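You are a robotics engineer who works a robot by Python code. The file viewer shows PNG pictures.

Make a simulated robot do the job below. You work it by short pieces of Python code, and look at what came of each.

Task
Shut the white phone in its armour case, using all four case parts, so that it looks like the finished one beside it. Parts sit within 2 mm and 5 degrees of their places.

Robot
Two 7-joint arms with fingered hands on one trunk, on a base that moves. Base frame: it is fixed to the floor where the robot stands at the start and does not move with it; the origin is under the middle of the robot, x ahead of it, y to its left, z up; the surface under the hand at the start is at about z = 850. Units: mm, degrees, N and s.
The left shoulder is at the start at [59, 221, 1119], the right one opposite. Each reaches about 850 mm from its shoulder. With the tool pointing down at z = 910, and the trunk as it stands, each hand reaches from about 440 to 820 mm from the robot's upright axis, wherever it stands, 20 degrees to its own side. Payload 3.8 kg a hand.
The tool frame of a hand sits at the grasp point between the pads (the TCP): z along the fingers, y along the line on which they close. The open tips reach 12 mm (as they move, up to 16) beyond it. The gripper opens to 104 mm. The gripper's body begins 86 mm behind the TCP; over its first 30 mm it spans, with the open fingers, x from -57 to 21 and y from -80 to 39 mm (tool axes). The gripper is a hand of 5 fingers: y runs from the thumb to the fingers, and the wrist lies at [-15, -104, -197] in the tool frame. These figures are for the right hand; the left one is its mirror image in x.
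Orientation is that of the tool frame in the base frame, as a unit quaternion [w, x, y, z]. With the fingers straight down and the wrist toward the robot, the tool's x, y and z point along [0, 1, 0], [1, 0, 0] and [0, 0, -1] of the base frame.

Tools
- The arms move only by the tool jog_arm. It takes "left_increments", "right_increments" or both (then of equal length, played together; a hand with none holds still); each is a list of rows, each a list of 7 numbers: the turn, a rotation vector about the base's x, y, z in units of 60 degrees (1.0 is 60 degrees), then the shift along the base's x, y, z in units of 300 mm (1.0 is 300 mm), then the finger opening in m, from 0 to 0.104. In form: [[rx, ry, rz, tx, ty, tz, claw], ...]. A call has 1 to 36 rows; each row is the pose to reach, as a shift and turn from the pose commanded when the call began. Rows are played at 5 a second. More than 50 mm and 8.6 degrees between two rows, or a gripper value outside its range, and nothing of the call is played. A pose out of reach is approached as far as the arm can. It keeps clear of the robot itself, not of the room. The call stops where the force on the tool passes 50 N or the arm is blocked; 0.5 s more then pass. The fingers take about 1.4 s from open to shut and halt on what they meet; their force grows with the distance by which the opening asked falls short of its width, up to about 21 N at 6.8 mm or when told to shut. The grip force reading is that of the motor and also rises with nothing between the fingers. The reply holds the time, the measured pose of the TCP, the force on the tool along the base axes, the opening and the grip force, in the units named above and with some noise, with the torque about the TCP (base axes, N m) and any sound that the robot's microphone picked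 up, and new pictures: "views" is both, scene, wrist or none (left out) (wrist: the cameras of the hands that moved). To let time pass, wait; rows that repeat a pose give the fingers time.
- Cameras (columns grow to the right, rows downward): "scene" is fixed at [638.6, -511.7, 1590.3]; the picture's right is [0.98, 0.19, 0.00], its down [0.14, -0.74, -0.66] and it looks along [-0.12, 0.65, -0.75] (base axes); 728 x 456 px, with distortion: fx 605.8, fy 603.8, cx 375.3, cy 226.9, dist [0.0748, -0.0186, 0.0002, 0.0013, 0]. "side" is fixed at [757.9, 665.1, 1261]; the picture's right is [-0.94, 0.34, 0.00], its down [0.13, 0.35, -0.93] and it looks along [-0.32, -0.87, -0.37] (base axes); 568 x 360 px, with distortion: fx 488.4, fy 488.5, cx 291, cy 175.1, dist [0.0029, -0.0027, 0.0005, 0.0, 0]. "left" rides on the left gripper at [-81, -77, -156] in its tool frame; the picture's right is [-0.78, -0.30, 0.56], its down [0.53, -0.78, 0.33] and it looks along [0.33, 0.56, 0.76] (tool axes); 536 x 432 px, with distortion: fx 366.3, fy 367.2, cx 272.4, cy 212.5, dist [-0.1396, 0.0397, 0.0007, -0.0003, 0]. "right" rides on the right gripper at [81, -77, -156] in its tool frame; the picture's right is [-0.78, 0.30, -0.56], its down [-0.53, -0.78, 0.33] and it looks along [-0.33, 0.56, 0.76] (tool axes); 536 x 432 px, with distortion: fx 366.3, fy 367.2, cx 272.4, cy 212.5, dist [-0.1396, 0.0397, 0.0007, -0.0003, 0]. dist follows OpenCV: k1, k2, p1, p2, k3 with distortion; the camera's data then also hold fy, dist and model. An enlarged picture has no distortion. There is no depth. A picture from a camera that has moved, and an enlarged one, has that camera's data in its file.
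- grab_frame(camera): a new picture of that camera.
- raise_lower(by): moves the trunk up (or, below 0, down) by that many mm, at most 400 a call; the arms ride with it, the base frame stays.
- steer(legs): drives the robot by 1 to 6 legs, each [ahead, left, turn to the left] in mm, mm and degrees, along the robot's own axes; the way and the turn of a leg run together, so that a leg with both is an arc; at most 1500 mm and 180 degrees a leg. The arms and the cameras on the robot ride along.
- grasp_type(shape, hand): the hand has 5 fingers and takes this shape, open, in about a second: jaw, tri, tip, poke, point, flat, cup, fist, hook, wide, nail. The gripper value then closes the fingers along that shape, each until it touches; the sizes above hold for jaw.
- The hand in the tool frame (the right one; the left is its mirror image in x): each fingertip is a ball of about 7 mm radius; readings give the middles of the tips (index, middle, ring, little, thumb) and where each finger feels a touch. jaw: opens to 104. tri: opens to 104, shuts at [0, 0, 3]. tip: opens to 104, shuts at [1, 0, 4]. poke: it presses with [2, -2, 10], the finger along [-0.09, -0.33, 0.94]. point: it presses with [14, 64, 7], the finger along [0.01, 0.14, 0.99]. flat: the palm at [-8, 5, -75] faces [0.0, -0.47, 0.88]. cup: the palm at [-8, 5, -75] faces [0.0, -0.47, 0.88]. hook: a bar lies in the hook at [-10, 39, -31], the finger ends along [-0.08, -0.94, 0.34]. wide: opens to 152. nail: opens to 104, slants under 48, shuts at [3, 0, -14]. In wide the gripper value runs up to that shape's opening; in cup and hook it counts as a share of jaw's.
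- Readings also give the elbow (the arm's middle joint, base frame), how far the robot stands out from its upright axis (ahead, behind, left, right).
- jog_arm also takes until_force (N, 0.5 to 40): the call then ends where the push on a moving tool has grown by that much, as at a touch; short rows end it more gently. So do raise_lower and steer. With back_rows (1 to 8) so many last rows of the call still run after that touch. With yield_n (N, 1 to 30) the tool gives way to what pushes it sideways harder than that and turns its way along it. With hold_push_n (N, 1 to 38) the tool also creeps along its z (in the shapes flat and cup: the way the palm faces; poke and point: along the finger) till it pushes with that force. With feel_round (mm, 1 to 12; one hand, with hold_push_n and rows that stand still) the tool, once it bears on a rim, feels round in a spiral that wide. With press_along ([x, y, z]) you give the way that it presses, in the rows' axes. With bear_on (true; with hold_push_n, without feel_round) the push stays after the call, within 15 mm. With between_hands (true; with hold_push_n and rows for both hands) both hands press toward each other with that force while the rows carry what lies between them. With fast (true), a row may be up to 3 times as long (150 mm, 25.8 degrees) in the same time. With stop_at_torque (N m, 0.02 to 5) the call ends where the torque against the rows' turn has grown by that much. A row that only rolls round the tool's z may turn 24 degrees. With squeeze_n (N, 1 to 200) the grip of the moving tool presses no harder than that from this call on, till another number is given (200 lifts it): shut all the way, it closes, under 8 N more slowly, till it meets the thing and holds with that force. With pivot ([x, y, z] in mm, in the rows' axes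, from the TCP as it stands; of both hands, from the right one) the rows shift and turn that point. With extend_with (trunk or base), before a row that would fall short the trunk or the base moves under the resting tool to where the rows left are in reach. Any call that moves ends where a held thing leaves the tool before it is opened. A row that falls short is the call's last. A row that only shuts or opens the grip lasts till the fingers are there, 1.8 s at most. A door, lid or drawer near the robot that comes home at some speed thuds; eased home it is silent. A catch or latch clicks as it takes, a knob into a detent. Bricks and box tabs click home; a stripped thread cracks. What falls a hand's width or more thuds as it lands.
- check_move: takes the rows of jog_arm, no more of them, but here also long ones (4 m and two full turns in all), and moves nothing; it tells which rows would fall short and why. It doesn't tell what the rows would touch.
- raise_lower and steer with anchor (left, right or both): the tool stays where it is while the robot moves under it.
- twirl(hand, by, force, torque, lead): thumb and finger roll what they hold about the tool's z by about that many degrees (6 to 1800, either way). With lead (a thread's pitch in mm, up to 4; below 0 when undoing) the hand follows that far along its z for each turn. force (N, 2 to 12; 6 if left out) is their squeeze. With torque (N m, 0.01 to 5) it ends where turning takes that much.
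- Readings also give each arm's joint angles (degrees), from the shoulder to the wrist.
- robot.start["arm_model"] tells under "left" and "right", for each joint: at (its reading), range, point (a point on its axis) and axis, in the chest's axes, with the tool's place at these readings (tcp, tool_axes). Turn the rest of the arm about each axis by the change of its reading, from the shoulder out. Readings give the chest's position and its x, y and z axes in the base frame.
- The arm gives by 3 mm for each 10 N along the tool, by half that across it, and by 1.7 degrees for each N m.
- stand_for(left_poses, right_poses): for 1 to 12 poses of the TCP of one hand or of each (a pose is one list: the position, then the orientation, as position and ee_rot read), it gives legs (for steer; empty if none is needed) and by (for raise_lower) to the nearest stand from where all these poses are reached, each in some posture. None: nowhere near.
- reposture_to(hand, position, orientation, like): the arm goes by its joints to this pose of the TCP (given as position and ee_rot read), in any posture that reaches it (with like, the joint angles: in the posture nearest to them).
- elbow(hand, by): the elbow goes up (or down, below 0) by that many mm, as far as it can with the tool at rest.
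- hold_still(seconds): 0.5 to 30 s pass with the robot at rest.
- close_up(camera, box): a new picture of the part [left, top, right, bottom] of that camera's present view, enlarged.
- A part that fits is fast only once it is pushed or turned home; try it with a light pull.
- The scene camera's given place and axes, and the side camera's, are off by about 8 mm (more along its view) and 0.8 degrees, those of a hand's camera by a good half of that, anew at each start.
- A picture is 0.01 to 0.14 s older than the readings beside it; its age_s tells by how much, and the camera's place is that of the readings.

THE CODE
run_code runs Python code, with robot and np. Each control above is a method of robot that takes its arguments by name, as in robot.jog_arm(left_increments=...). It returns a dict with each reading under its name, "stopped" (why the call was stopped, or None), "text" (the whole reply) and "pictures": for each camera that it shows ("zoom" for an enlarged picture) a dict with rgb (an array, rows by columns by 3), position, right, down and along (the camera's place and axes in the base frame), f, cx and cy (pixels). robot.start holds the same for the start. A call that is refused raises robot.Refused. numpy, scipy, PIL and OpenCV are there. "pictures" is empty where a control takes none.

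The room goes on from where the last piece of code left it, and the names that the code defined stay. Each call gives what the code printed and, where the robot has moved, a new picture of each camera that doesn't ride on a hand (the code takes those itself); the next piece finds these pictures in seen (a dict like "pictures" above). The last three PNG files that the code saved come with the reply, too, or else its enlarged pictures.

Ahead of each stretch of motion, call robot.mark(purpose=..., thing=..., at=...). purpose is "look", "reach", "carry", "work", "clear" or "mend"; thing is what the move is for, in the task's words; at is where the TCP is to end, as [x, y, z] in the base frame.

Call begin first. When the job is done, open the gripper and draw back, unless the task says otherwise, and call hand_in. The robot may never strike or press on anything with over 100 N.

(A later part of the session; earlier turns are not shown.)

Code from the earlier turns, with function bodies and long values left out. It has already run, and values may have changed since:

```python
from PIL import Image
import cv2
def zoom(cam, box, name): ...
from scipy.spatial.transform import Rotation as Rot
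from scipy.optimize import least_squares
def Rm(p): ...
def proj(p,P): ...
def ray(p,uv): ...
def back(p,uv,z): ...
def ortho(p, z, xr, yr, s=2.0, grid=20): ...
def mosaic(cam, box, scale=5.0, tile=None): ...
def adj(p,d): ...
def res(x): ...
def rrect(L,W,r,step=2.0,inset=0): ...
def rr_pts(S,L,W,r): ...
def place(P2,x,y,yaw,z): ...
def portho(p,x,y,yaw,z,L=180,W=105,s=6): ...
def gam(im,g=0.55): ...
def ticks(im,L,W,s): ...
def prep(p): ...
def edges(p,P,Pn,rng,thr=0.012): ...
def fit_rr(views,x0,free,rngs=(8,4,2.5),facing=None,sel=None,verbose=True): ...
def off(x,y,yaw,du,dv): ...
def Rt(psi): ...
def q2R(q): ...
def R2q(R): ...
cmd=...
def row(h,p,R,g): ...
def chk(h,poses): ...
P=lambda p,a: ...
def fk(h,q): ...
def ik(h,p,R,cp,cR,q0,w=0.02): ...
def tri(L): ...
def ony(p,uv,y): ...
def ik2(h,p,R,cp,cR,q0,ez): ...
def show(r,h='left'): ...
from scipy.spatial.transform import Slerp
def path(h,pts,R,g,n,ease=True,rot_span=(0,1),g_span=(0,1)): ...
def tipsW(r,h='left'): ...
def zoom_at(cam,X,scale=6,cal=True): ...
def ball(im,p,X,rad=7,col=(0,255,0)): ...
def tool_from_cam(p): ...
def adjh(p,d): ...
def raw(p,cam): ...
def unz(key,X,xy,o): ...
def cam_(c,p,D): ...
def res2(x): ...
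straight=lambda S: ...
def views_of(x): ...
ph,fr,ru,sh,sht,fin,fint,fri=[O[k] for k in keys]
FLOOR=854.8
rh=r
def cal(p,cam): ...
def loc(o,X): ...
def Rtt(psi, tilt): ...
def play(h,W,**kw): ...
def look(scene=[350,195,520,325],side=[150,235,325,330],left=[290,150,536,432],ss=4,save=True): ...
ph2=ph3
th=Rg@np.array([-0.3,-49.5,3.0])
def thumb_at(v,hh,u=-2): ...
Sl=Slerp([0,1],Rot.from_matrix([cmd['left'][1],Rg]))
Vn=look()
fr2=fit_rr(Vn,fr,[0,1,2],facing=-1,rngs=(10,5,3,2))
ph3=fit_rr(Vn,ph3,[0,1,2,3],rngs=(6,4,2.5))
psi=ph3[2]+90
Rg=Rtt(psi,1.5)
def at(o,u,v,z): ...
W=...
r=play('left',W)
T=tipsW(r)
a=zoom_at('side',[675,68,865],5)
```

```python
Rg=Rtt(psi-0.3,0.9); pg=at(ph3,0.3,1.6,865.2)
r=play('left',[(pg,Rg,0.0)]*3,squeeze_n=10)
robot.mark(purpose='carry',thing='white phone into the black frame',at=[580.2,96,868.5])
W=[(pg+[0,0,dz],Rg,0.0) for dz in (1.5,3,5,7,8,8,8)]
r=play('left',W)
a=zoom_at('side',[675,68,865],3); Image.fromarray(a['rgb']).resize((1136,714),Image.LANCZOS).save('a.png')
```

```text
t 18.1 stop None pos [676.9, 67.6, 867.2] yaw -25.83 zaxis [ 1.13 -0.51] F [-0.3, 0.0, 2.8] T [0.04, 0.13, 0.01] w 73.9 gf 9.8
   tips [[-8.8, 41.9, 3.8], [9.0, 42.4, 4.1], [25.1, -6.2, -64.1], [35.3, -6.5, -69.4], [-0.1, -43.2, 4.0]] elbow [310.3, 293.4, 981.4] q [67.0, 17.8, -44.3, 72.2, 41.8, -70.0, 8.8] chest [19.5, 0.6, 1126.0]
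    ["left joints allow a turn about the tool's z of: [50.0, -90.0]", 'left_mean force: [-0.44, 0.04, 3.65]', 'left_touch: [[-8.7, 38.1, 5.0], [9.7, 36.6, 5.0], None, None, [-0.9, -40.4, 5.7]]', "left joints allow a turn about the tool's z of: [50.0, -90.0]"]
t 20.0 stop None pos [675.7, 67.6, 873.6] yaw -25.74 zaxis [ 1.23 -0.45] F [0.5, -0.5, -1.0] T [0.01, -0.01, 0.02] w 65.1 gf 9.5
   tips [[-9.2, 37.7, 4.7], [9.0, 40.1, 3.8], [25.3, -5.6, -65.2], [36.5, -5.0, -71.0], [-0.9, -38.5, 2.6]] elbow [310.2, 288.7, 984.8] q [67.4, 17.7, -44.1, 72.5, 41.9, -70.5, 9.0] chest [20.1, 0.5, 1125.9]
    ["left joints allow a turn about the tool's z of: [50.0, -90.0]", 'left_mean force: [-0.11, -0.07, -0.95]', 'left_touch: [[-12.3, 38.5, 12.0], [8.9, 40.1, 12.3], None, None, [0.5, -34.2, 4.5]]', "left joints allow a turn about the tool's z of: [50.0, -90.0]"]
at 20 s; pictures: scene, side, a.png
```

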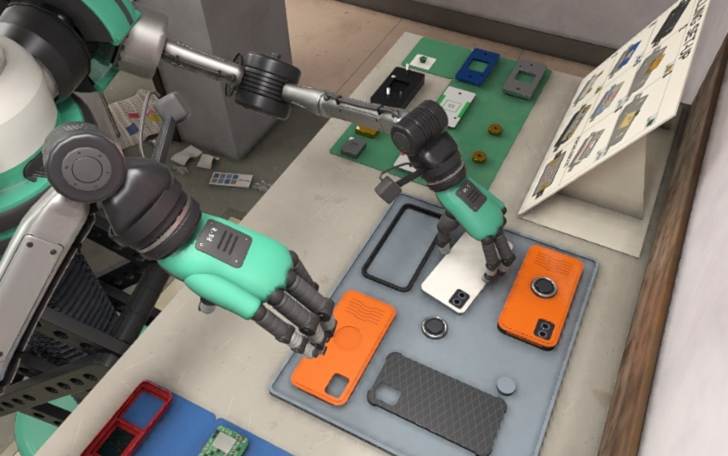

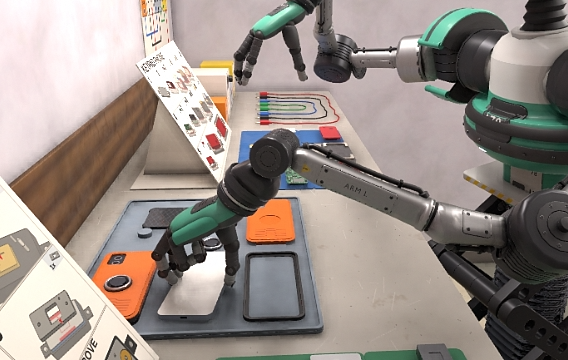

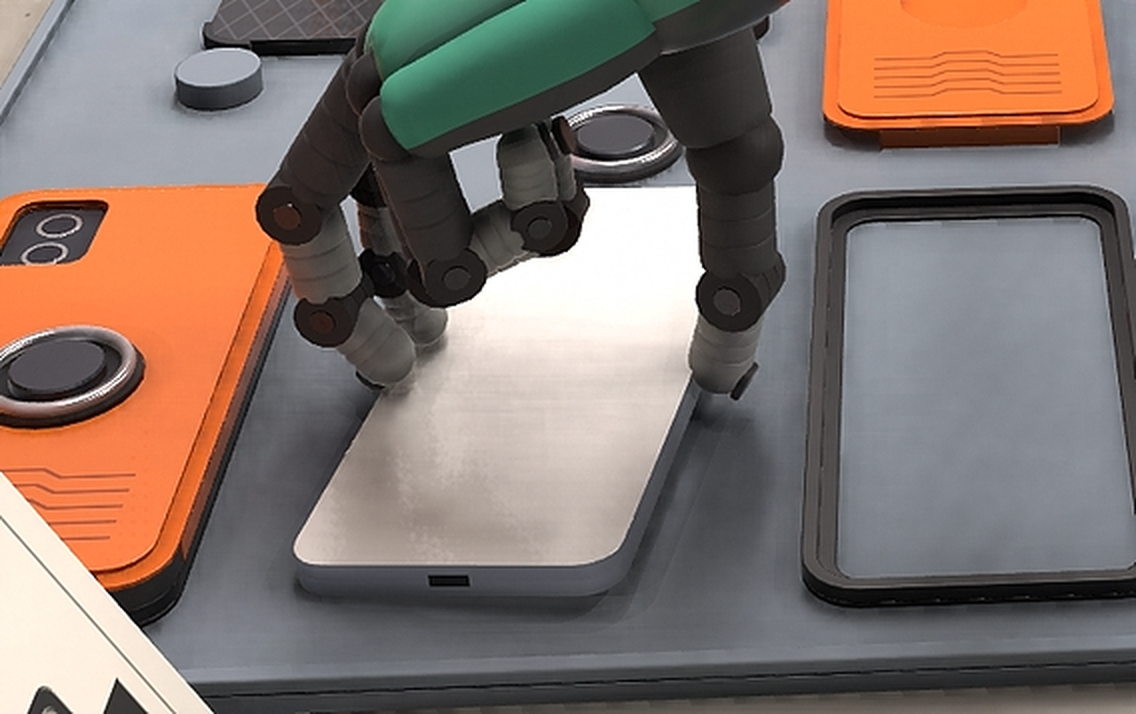

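```python
def place6(Q,x,dz=0):
    R=Rot.from_euler('ZYX',[x[2],x[7],x[8]],degrees=True).as_matrix()  # yaw, pitch (about v), roll (about u)
    return np.c_[Q,np.full(len(Q),dz)]@R.T+[x[0],x[1],x[3]]
def fit6(views,x0,free=[0,1,2,3,7,8],rngs=(15,8,4,2.5),facing=None,sel=None,verbose=True,thr=0.02):
    x=np.array(list(x0)+[0,0][:9-len(x0)],float); S=rrect(*x[4:7])
    if sel is not None: S=S[sel(S)]
    Q,N=rr_pts(S,*x[4:7])
    for rng in rngs:
        P,Pn=place6(Q,x),place6(Q+N,x); E=[]
        for p in views:
            e,n,ok=edges(p,P,Pn,rng,thr)
            if facing is not None: ok&=((np.array(p['position'])-P)*(Pn-P)).sum(1)*facing>0
            E.append((p,e,n,ok))
        def r(v):
            y=x.copy(); y[free]=v; P=place6(Q,y)
            return np.concatenate([((proj(p,P[ok])-e[ok])*n[ok]).sum(1) for p,e,n,ok in E])
        s=least_squares(r,x[free],loss='cauchy',f_scale=max(0.7,rng/6)); x[free]=s.x
    if verbose: print(np.round(x[[0,1,2,3,7,8]],2),'n',len(s.fun),'med',round(np.median(np.abs(s.fun)),2))
    return x
def overlay(views,outs,names='abc'):
    for p,n in zip(views,names):
        im=p['rgb'].copy()
        for x,col in outs:
            x=np.array(list(x)+[0,0][:9-len(x)],float)
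            Q,_=rr_pts(rrect(*x[4:7],step=3),*x[4:7])
            for u,v in proj(p,place6(Q,x)): cv2.circle(im,(int(u*16),int(v*16)),16,col,-1,cv2.LINE_AA,4)
        Image.fromarray(im).save(n+'.png')
Vn=look(save=False)
x=fit6(Vn,[677.5,66.5,-116,866.5,*ph[4:],0,-4],rngs=(25,15,8,4,2.5))
print(np.round(place6(np.array([[70,37],[-70,37],[70,-37],[-70,-37],[0,37],[0,-37]]),x)[:,2]-8-FLOOR,1))
overlay(Vn,[(x,(0,255,0))])
```

```text
[ 6.7968e+02  6.6200e+01 -1.1567e+02  8.6660e+02 -3.8000e-01 -4.8500e+00] n 351 med 0.42
[1.1 0.2 7.4 6.5 0.7 6.9]
at 20 s; pictures: a.png, b.png, c.png
```

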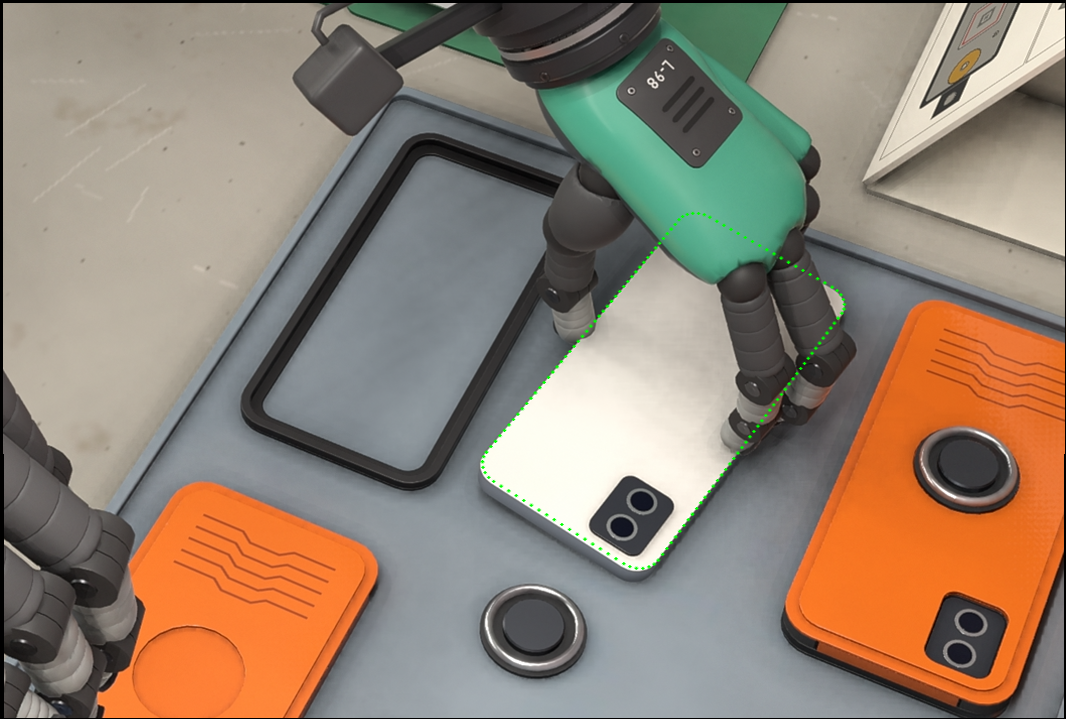

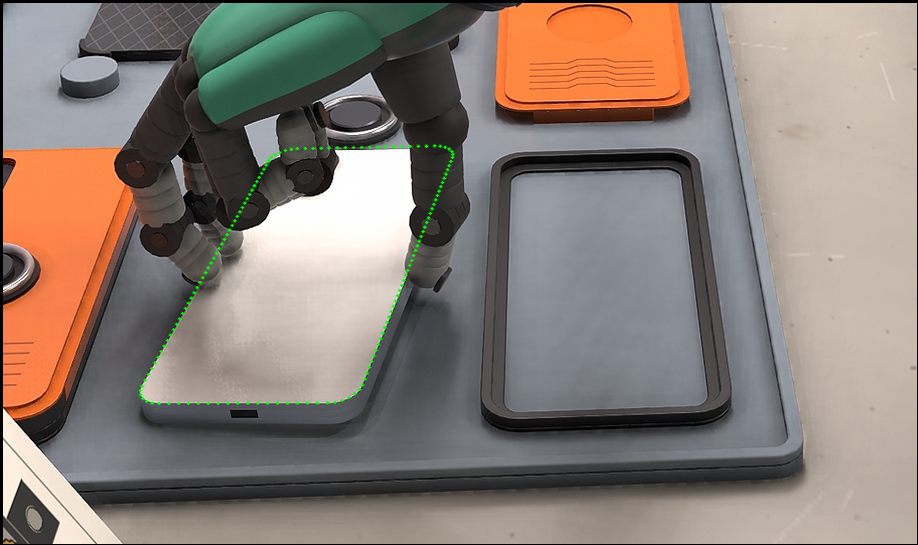

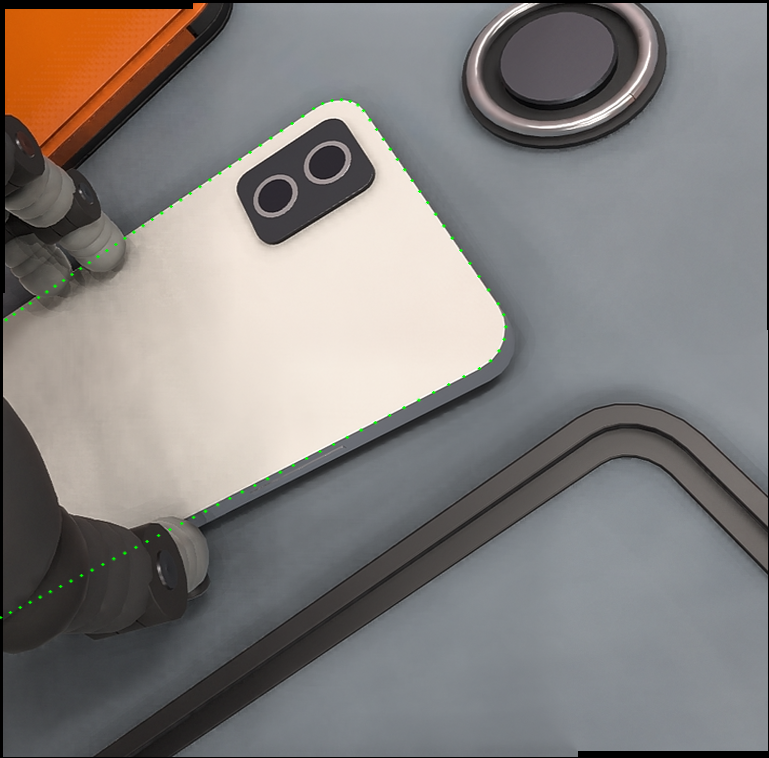

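```python
T=tipsW(r)
a=zoom_at('side',T[1],6); b=zoom_at('left',T[:2].mean(0),6); c=zoom_at('side',T[4],6)
def crop(p,X,w=110,h=90,k=4):
    u,v=proj(p,X).astype(int); im=cv2.copyMakeBorder(p['rgb'],300,300,300,300,cv2.BORDER_CONSTANT)[v+300-h:v+300+h,u+300-w:u+300+w]
    return cv2.resize(gam(im,0.7),None,fx=k,fy=k,interpolation=cv2.INTER_CUBIC)
Image.fromarray(np.hstack([crop(a,T[1]),crop(c,T[4])])).save('a.png')
Image.fromarray(gam(b['rgb'],0.7)).resize((1072,864),Image.LANCZOS).save('b.png')
Vn=look(save=False,left=None)
x=fit6(Vn,x,rngs=(8,4,2.5))
print(np.round(place6(np.array([[70,37],[-70,37],[70,-37],[-70,-37],[0,37],[0,-37]]),x)[:,2]-8-FLOOR,1))
```

```text
[ 6.7932e+02  6.5800e+01 -1.1597e+02  8.6574e+02  1.0000e-02 -4.7800e+00] n 300 med 0.22
[-0.1 -0.1  6.   6.  -0.1  6. ]
at 20 s; pictures: a.png, b.png
```

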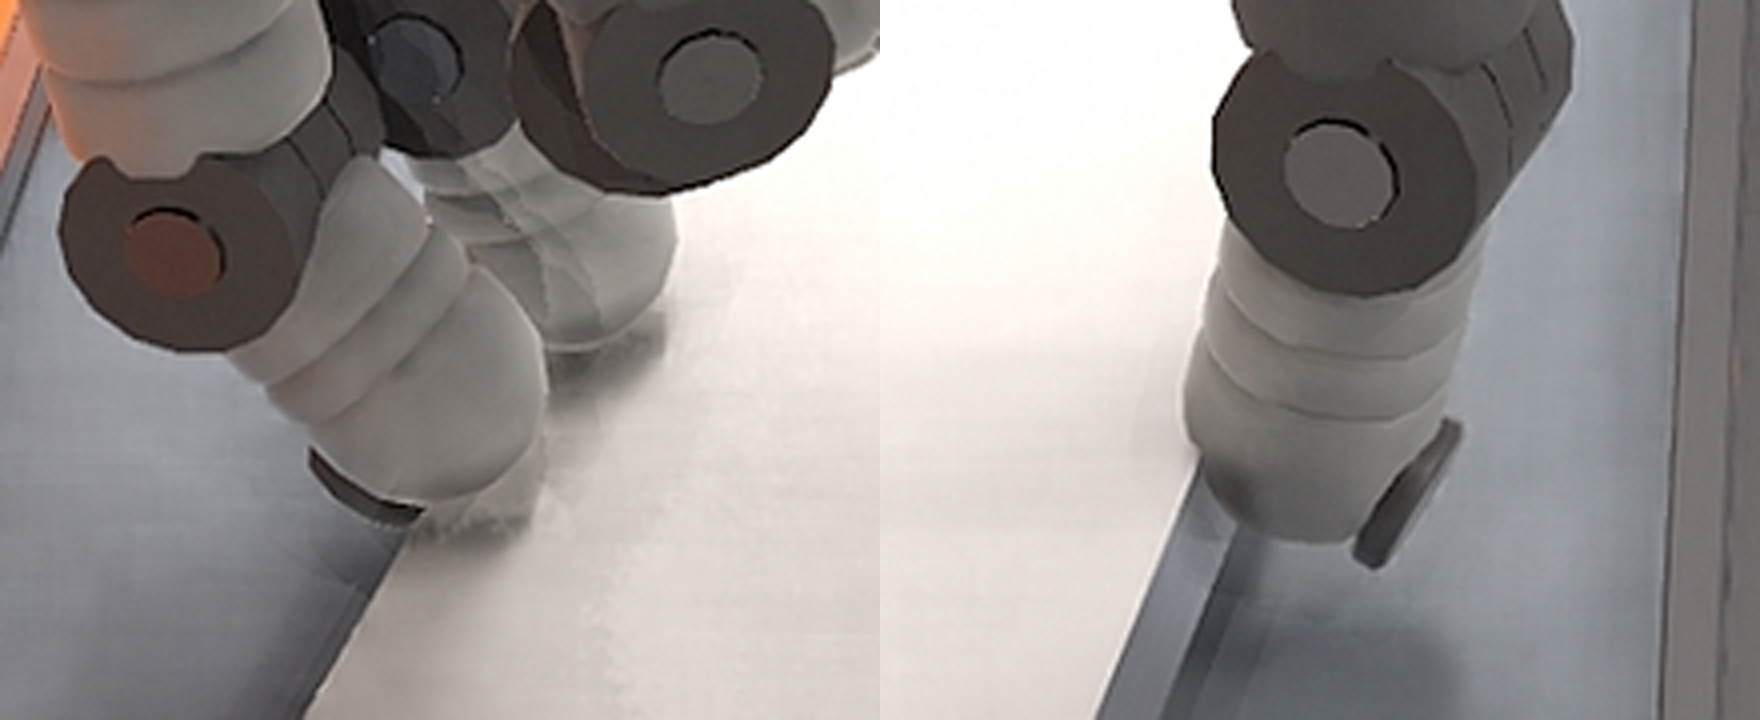

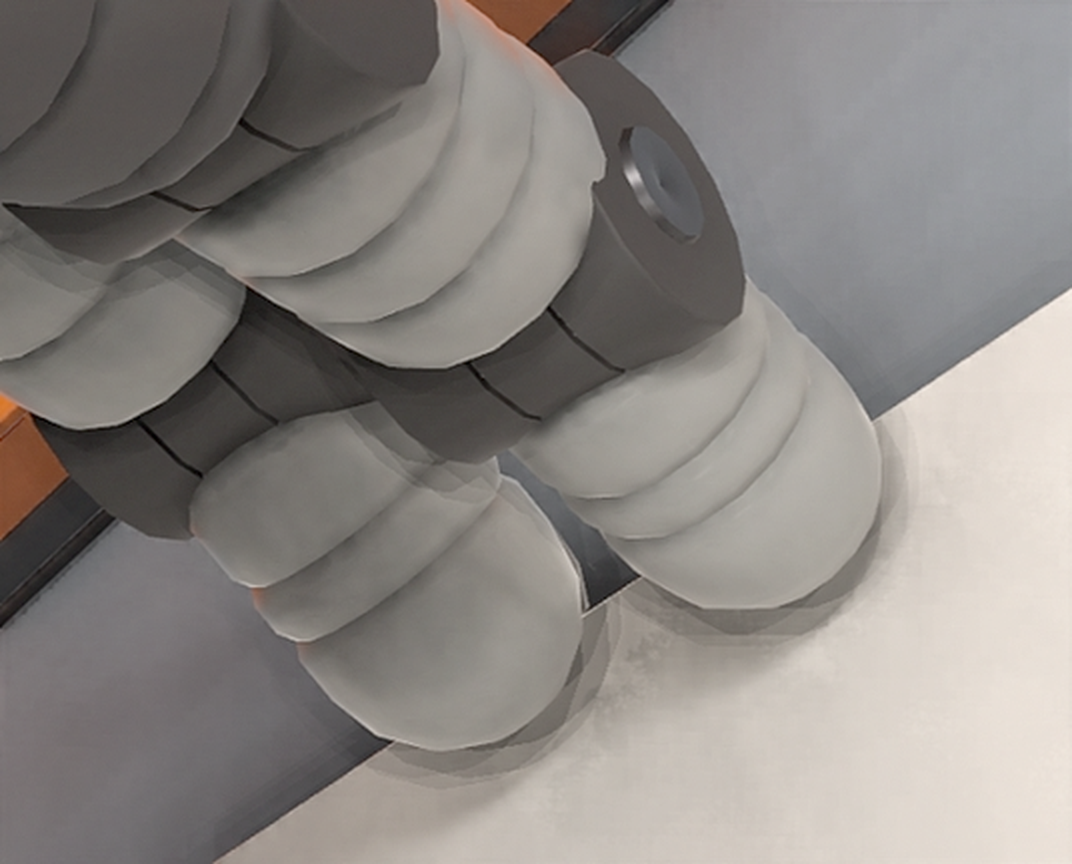

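```python
ph4=np.array([678.8,66.0,-115.97,862.83,*ph[4:]]); psi=ph4[2]+90
robot.mark(purpose='mend',thing='white phone, set down and gripped with all nails on the tray',at=[float(v) for v in at(ph4,0,0.6,866.5)])
Rg=Rtt(psi,0.0); p0=cmd['left'][0]
W=[(p0+[0,0,-2.5],Rtt(psi,3.0),0.0),(p0+[0,0,-3.5],Rtt(psi,3.8),0.0),(at(ph4,0,-1,870.5),Rtt(psi,3.0),0.086),(at(ph4,0,0.3,870.5),Rtt(psi,1.0),0.086),(at(ph4,0,0.3,870),Rg,0.086),(at(ph4,0,0.3,868),Rg,0.086),(at(ph4,0,0.3,866),Rg,0.086),(at(ph4,0,0.3,864.3),Rg,0.086),(at(ph4,0,0.3,864.3),Rg,0.086)]
r=play('left',W)
T=tipsW(r); print(np.round(np.c_[loc(ph4,T[[0,1,4]]),T[[0,1,4],2]-FLOOR],1))
a=zoom_at('side',T[1],6); c=zoom_at('side',T[4],6)
Image.fromarray(np.hstack([crop(a,T[1]),crop(c,T[4])])).save('a.png')
```

```text
t 22.7 stop None pos [678.3, 64.5, 866.0] yaw -25.99 zaxis [ 0.44 -0.27] F [-1.0, 0.2, 1.7] T [0.0, -0.06, -0.02] w 86.0 gf 0.1
   tips [[-8.9, 50.1, 4.4], [9.3, 49.8, 2.6], [25.1, -6.8, -56.0], [36.9, -7.9, -61.7], [0.3, -51.5, 3.0]] elbow [310.3, 285.5, 983.2] q [67.7, 16.7, -44.3, 70.2, 42.1, -70.1, 8.0] chest [19.8, 0.5, 1126.0]
    ["left joints allow a turn about the tool's z of: [50.0, -90.0]", 'left_touch: [None, [10.4, 51.2, 11.2], None, None, [0.2, -51.4, 11.1]]', "left joints allow a turn about the tool's z of: [50.0, -90.0]"]
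[[ 10.5  50.3   7.3]
 [ -7.7  50.    9. ]
 [  1.3 -51.3   7.7]]
at 23 s; pictures: scene, side, a.png
```

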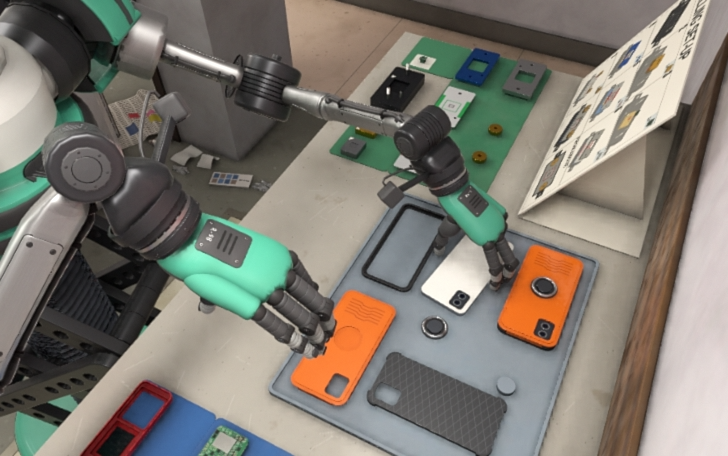

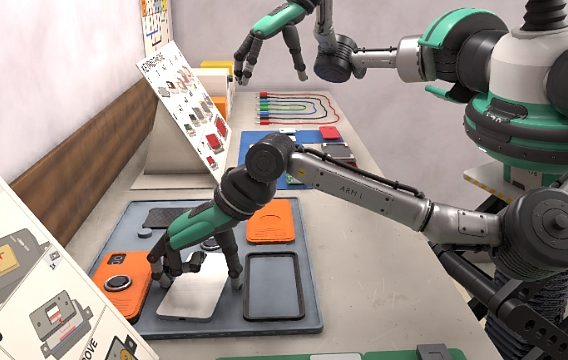

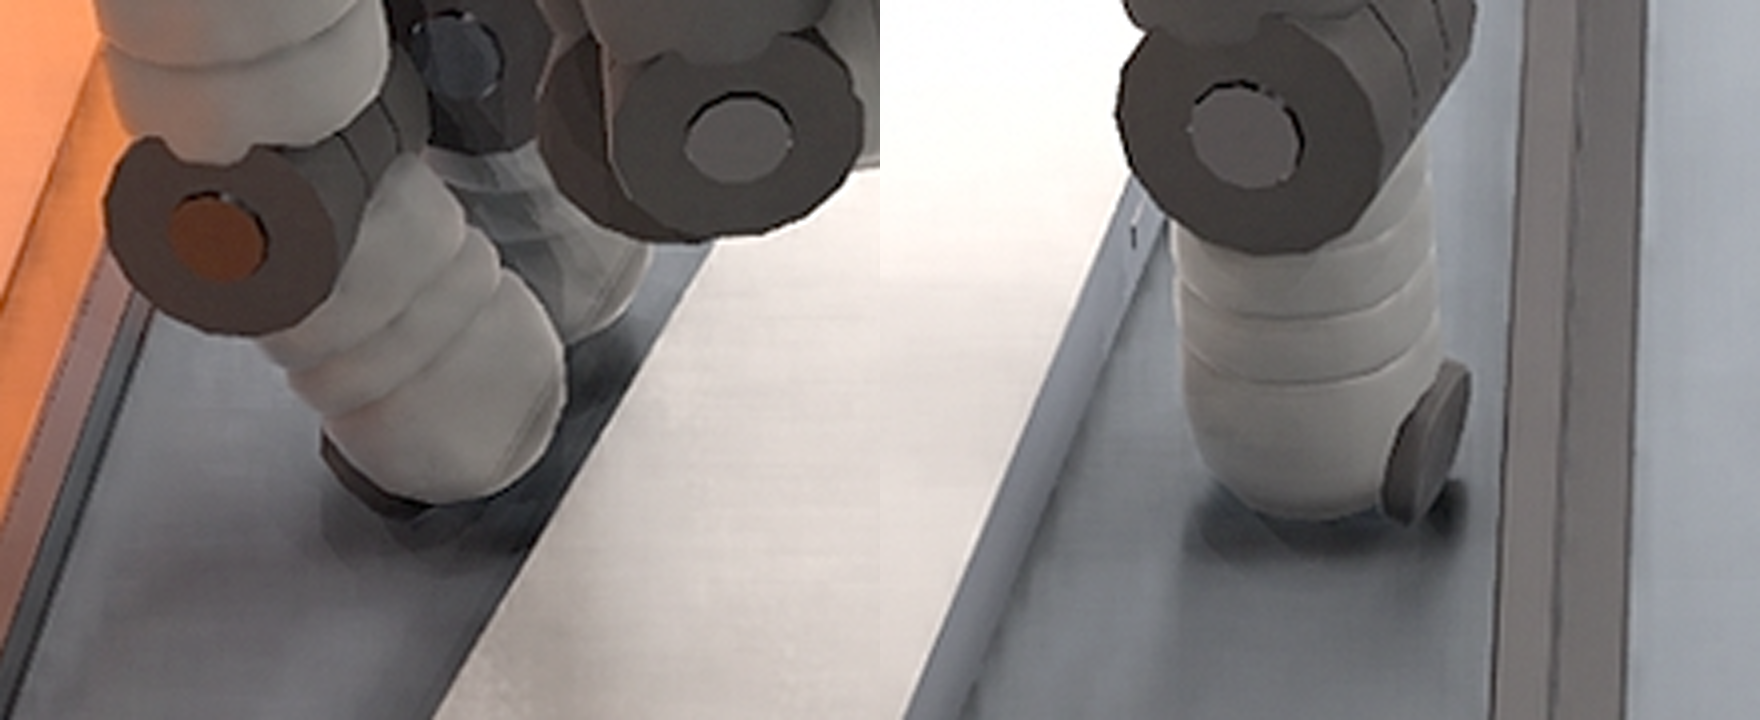

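```python
pg=at(ph4,-0.7,0.3,863.3)
r=play('left',[(pg,Rg,0.0)]*4,squeeze_n=11)
T=tipsW(r); print(np.round(np.c_[loc(ph4,T[[0,1,4]]),T[[0,1,4],2]-FLOOR],1))
a=zoom_at('side',T[1],6); c=zoom_at('side',T[4],6)
Image.fromarray(np.hstack([crop(a,T[1]),crop(c,T[4])])).save('a.png')
```

```text
t 24.0 stop None pos [678.8, 65.6, 865.7] yaw -26.09 zaxis [ 0.44 -0.27] F [0.3, -0.8, 3.5] T [-0.01, -0.03, -0.02] w 69.3 gf 7.5
   tips [[-8.9, 42.9, 4.4], [6.9, 42.1, 3.2], [25.1, -6.8, -56.0], [36.9, -7.9, -61.7], [0.0, -44.9, 2.3]] elbow [310.3, 285.5, 983.2] q [67.8, 16.7, -44.3, 70.0, 42.2, -69.9, 7.7] chest [19.5, 0.5, 1126.0]
    ["left joints allow a turn about the tool's z of: [50.0, -90.0]", 'left_mean force: [0.14, -0.21, 3.83]', 'left_touch: [None, [10.8, 40.3, 8.3], None, None, [-3.0, -45.0, 6.9]]', "left joints allow a turn about the tool's z of: [50.0, -90.0]"]
[[  9.4  43.1   6.9]
 [ -6.5  42.3   8.1]
 [  0.3 -44.7   8.2]]
at 24 s; pictures: scene, side, a.png
```

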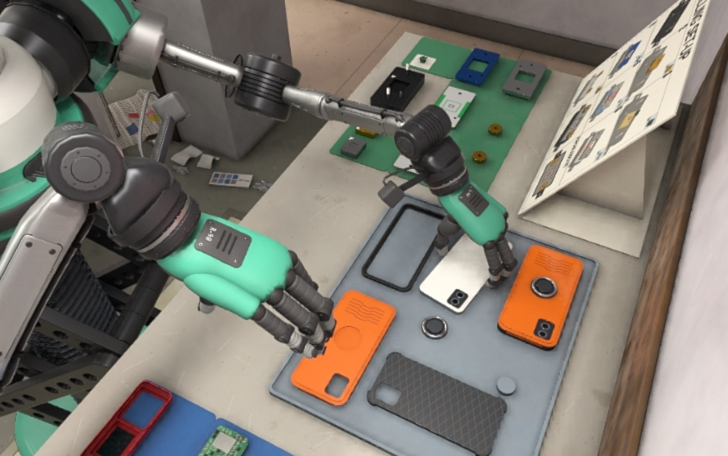

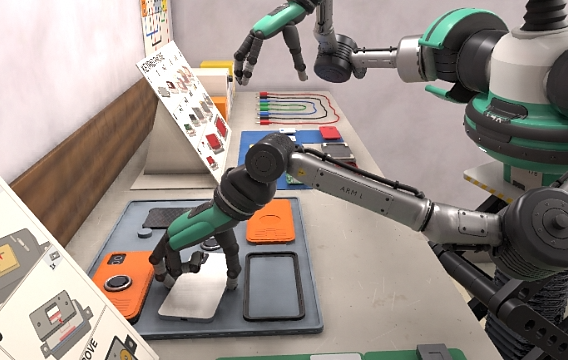

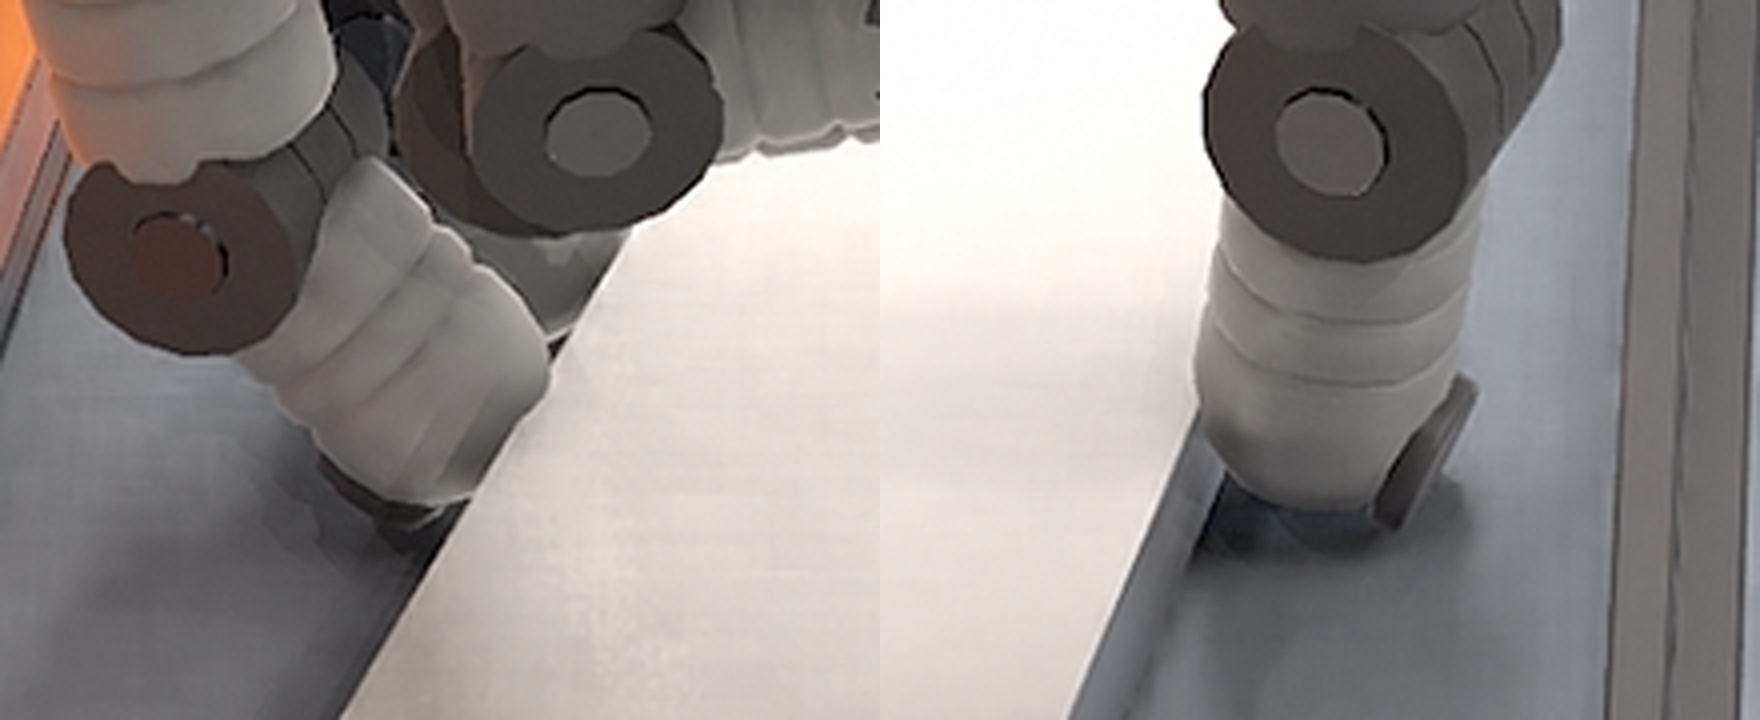

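```python
robot.mark(purpose='carry',thing='white phone into the black frame',at=[580.2,96,868.5])
W=[(pg+[0,0,dz],Rg,0.0) for dz in (1,2,3,4.5,6.5,8.5,10,11,11)]
r=play('left',W)
Vn=look(save=False,left=None)
x=fit6(Vn,[*ph4[:3],871,*ph[4:]],rngs=(20,12,8,4,2.5))
print(np.round(place6(np.array([[70,37],[-70,37],[70,-37],[-70,-37],[0,37],[0,-37]]),x)[:,2]-8-FLOOR,1))
overlay(Vn,[(x,(0,255,0))])
```

```text
t 25.9 stop None pos [679.2, 65.5, 874.0] yaw -26.09 zaxis [ 0.32 -0.07] F [0.0, 0.2, -1.8] T [-0.01, -0.01, 0.02] w 67.7 gf 10.7
   tips [[-9.7, 41.8, 3.5], [8.1, 41.1, 3.9], [24.2, -4.0, -66.2], [36.3, -4.7, -70.2], [-0.3, -42.5, 2.5]] elbow [313.9, 284.9, 989.3] q [68.5, 16.6, -44.0, 70.2, 42.4, -71.0, 7.9] chest [19.9, -1.2, 1125.7]
    ["left joints allow a turn about the tool's z of: [50.0, -90.0]", 'left_touch: [[-8.4, 35.7, 3.9], [8.4, 36.5, 4.3], None, None, [0.2, -39.0, 3.5]]', "left joints allow a turn about the tool's z of: [50.0, -90.0]"]
[ 6.7873e+02  6.6540e+01 -1.1672e+02  8.7016e+02 -5.0000e-01  4.6000e-01] n 286 med 0.2
[8.3 7.  7.7 6.4 7.7 7.1]
at 26 s; pictures: scene, side, a.png, b.png
```

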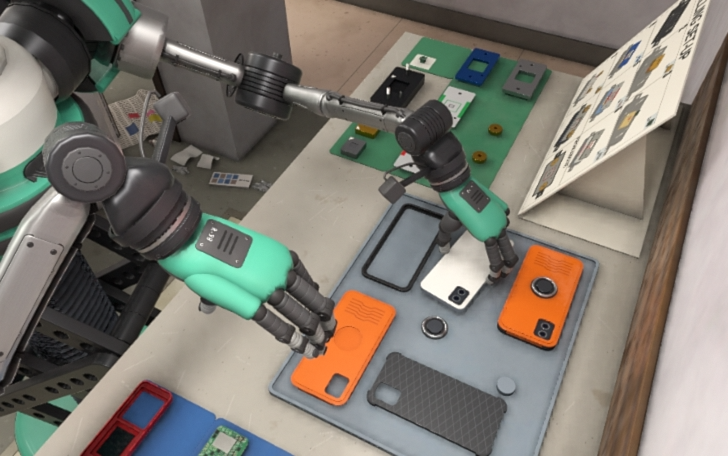

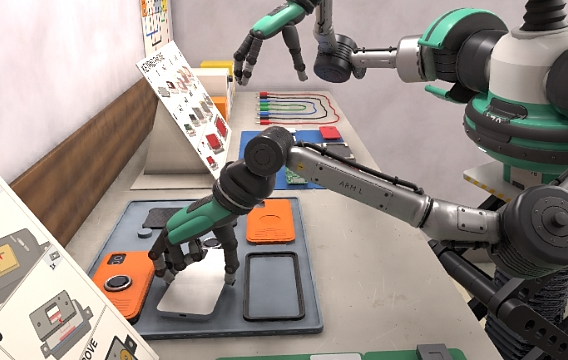

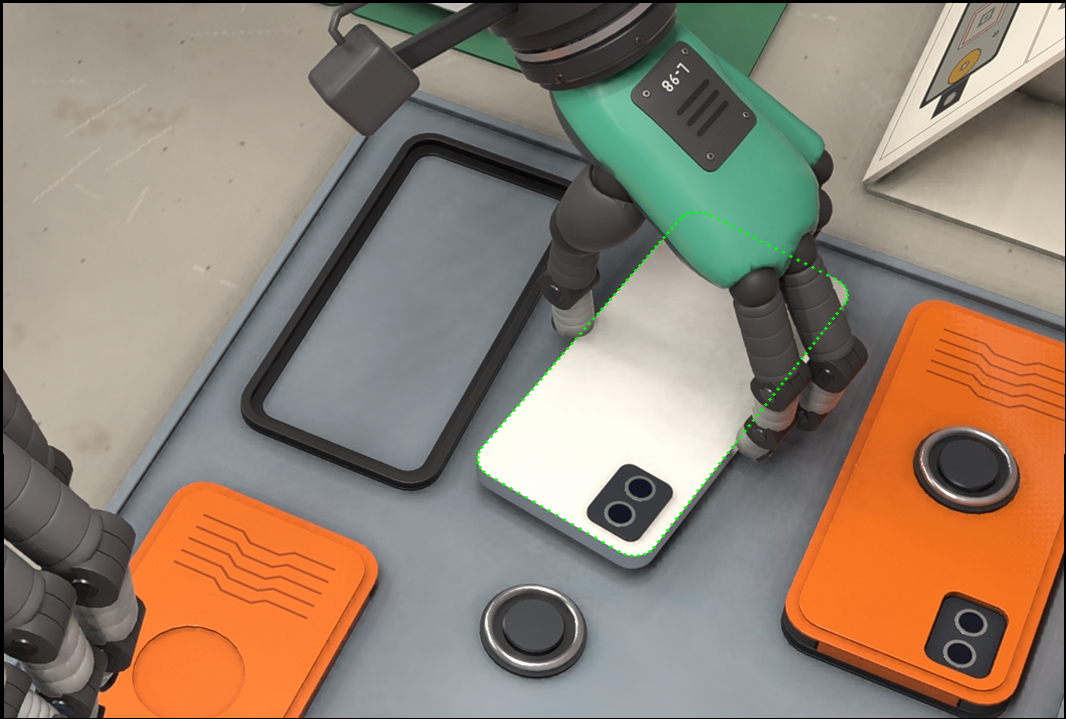

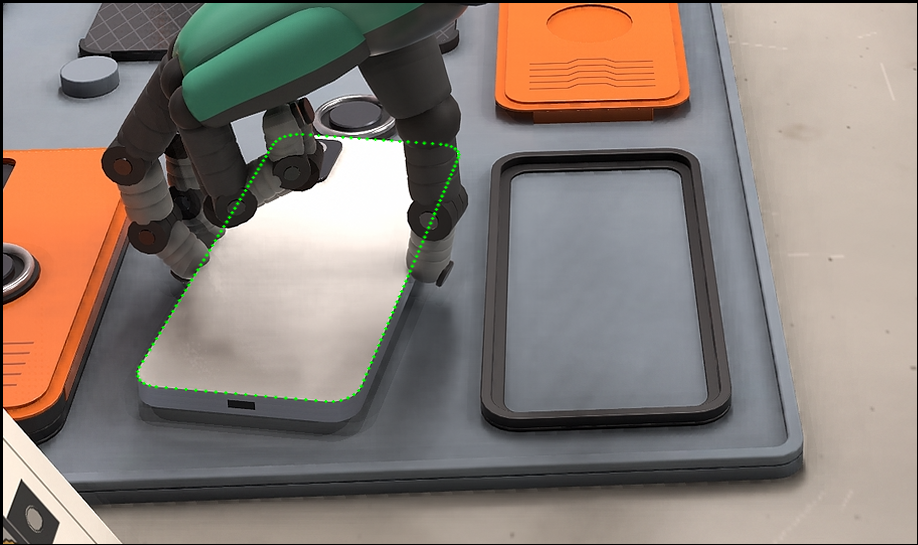

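```python
def pose_of(x): 
    return np.array([x[0],x[1],x[3]]),Rot.from_euler('ZYX',[x[2],x[7],x[8]],degrees=True).as_matrix()
def aim(x,tgt,z,level=1.0):
    """commanded pose that brings part pose x to tgt (x,y,yaw) at height z"""
    p,R=pose_of(x); Rg_=Rot.from_euler('ZYX',[tgt[2],x[7]*(1-level),x[8]*(1-level)],degrees=True).as_matrix()
    dR=Rg_@R.T
    return np.array([tgt[0],tgt[1],z])+dR@(cmd['left'][0]-p), dR@cmd['left'][1]
FR=np.array([580.28,95.64,-106.45,860.0])
pt,Rr=aim(x,FR,870.6,level=0.7); print(pt)
p0=cmd['left'][0]
W=path('left',[p0+[-10,3,4],pt+[10,-3,4],pt],Rr,0.0,13)
r=play('left',W)
Vn=look(scene=[345,185,475,305],side=[215,225,325,330],left=None,ss=5,save=False)
x=fit6(Vn,[*FR[:3],870.6,*ph[4:]],rngs=(15,8,4,2.5))
f=fit6(Vn,fr,free=[0,1,2],facing=-1,rngs=(3,2))
print(np.round(place6(np.array([[70,37],[-70,37],[70,-37],[-70,-37],[0,37],[0,-37]]),x)[:,2]-8-FLOOR,1), loc(FR,x[:2]))
overlay(Vn,[(x,(0,255,0)),(fr,(255,0,0))])
```

```text
[580.9429529   95.67965327 874.7405918 ]
t 29.0 stop None pos [581.7, 94.4, 876.2] yaw -15.69 zaxis [0.34 0.12] F [2.0, -1.0, 2.4] T [-0.05, -0.07, 0.03] w 39.8 gf 5.2
   tips [[-9.3, 29.7, 4.5], [8.7, 25.4, 3.1], [24.2, -4.0, -66.2], [36.3, -4.7, -70.2], [-0.9, -19.3, 1.2]] elbow [263.2, 343.7, 951.1] q [55.3, 29.4, -41.8, 102.7, 34.7, -83.1, 29.1] chest [19.7, -1.3, 1125.8]
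    ["left joints allow a turn about the tool's z of: [130.0, -60.0]", 'left_touch: [[-13.2, 31.7, 12.1], None, None, None, None]', "left joints allow a turn about the tool's z of: [130.0, -60.0]"]
[ 5.7637e+02  9.1190e+01 -1.0737e+02  8.7347e+02  7.1000e-01  1.1900e+00] n 216 med 0.32
[ 579.95   96.26 -106.01  859.99    0.      0.  ] n 47 med 0.51
[10.6 12.3  9.  10.8 11.4  9.9] [ 5.37432459 -2.4851477 ]
at 29 s; pictures: scene, side, a.png, b.png
```

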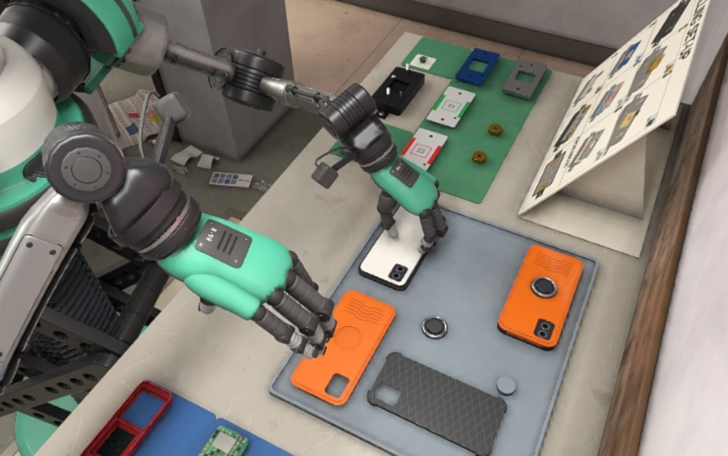

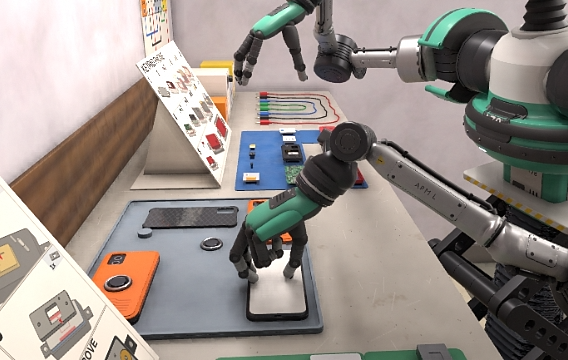

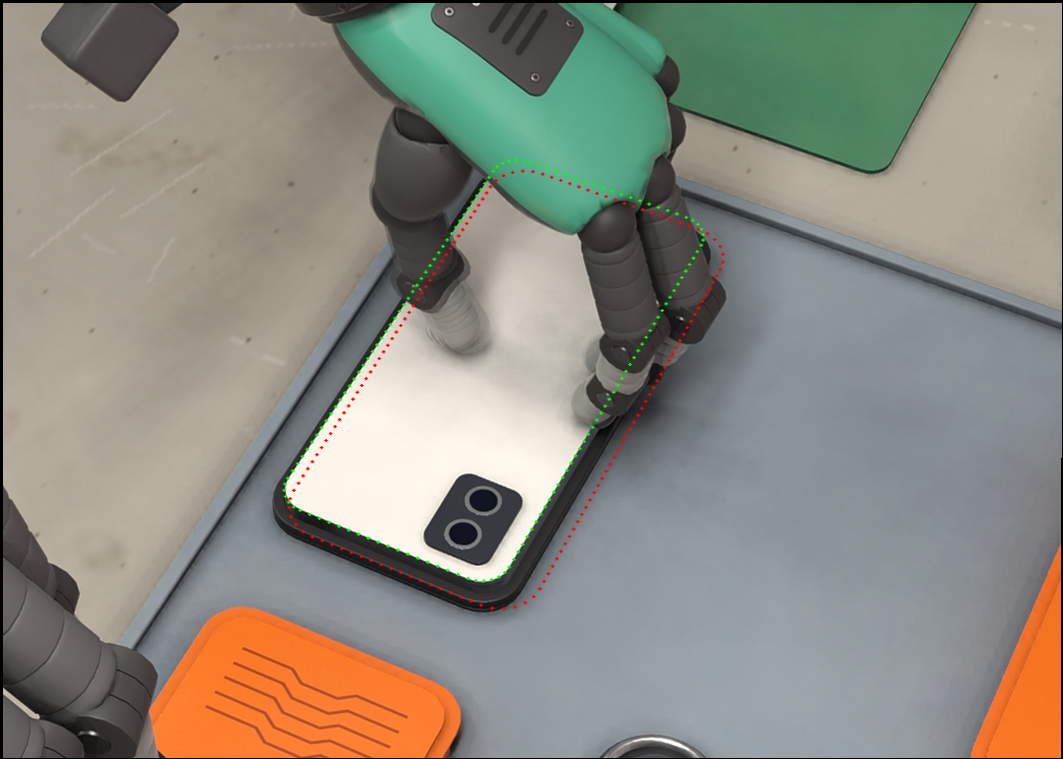

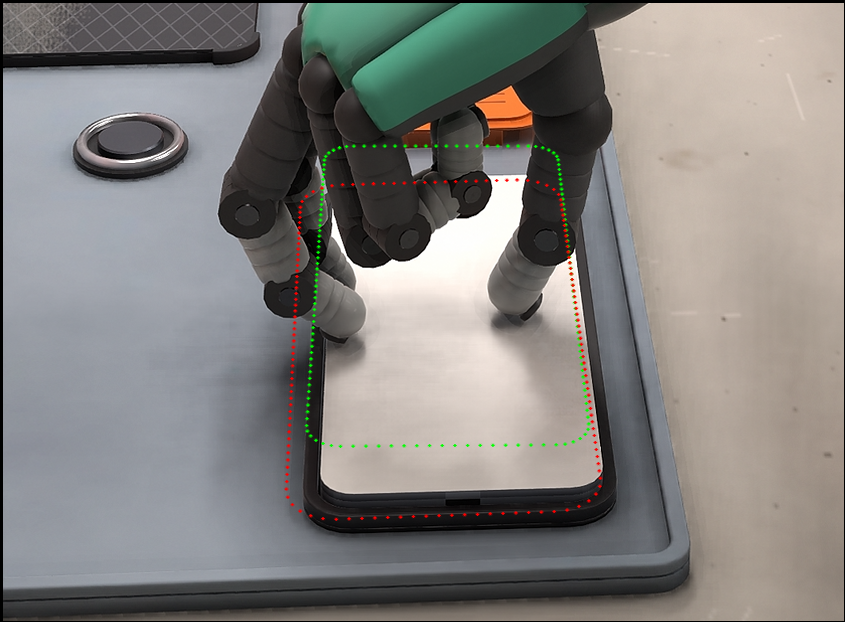

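```python
x=fit6(Vn,[575.5,99,-106.8,864,*ph[4:]],rngs=(20,15,8,4,2.5))
f=fit6(Vn,[*x[:3],*fr[3:]],free=[0,1,2],facing=-1,rngs=(4,3,2))
print(np.round(place6(np.array([[70,37],[-70,37],[70,-37],[-70,-37],[0,37],[0,-37]]),x)[:,2]-8-FLOOR,1), loc(f,x[:2]))
overlay(Vn,[(x,(0,255,0)),(f,(255,0,0))])
p=zoom_at('left',[565,30,862],3); Image.fromarray(gam(p['rgb'],0.7)).resize((1072,864),Image.LANCZOS).save('c.png')
```

```text
[ 5.7503e+02  9.7190e+01 -1.0703e+02  8.6433e+02 -8.0000e-02 -2.3000e-01] n 285 med 0.23
[ 575.47   96.96 -107.05  859.99    0.      0.  ] n 194 med 0.24
[1.5 1.3 1.8 1.6 1.4 1.7] [-0.09288526 -0.48534394]
at 29 s; pictures: a.png, b.png, c.png
```

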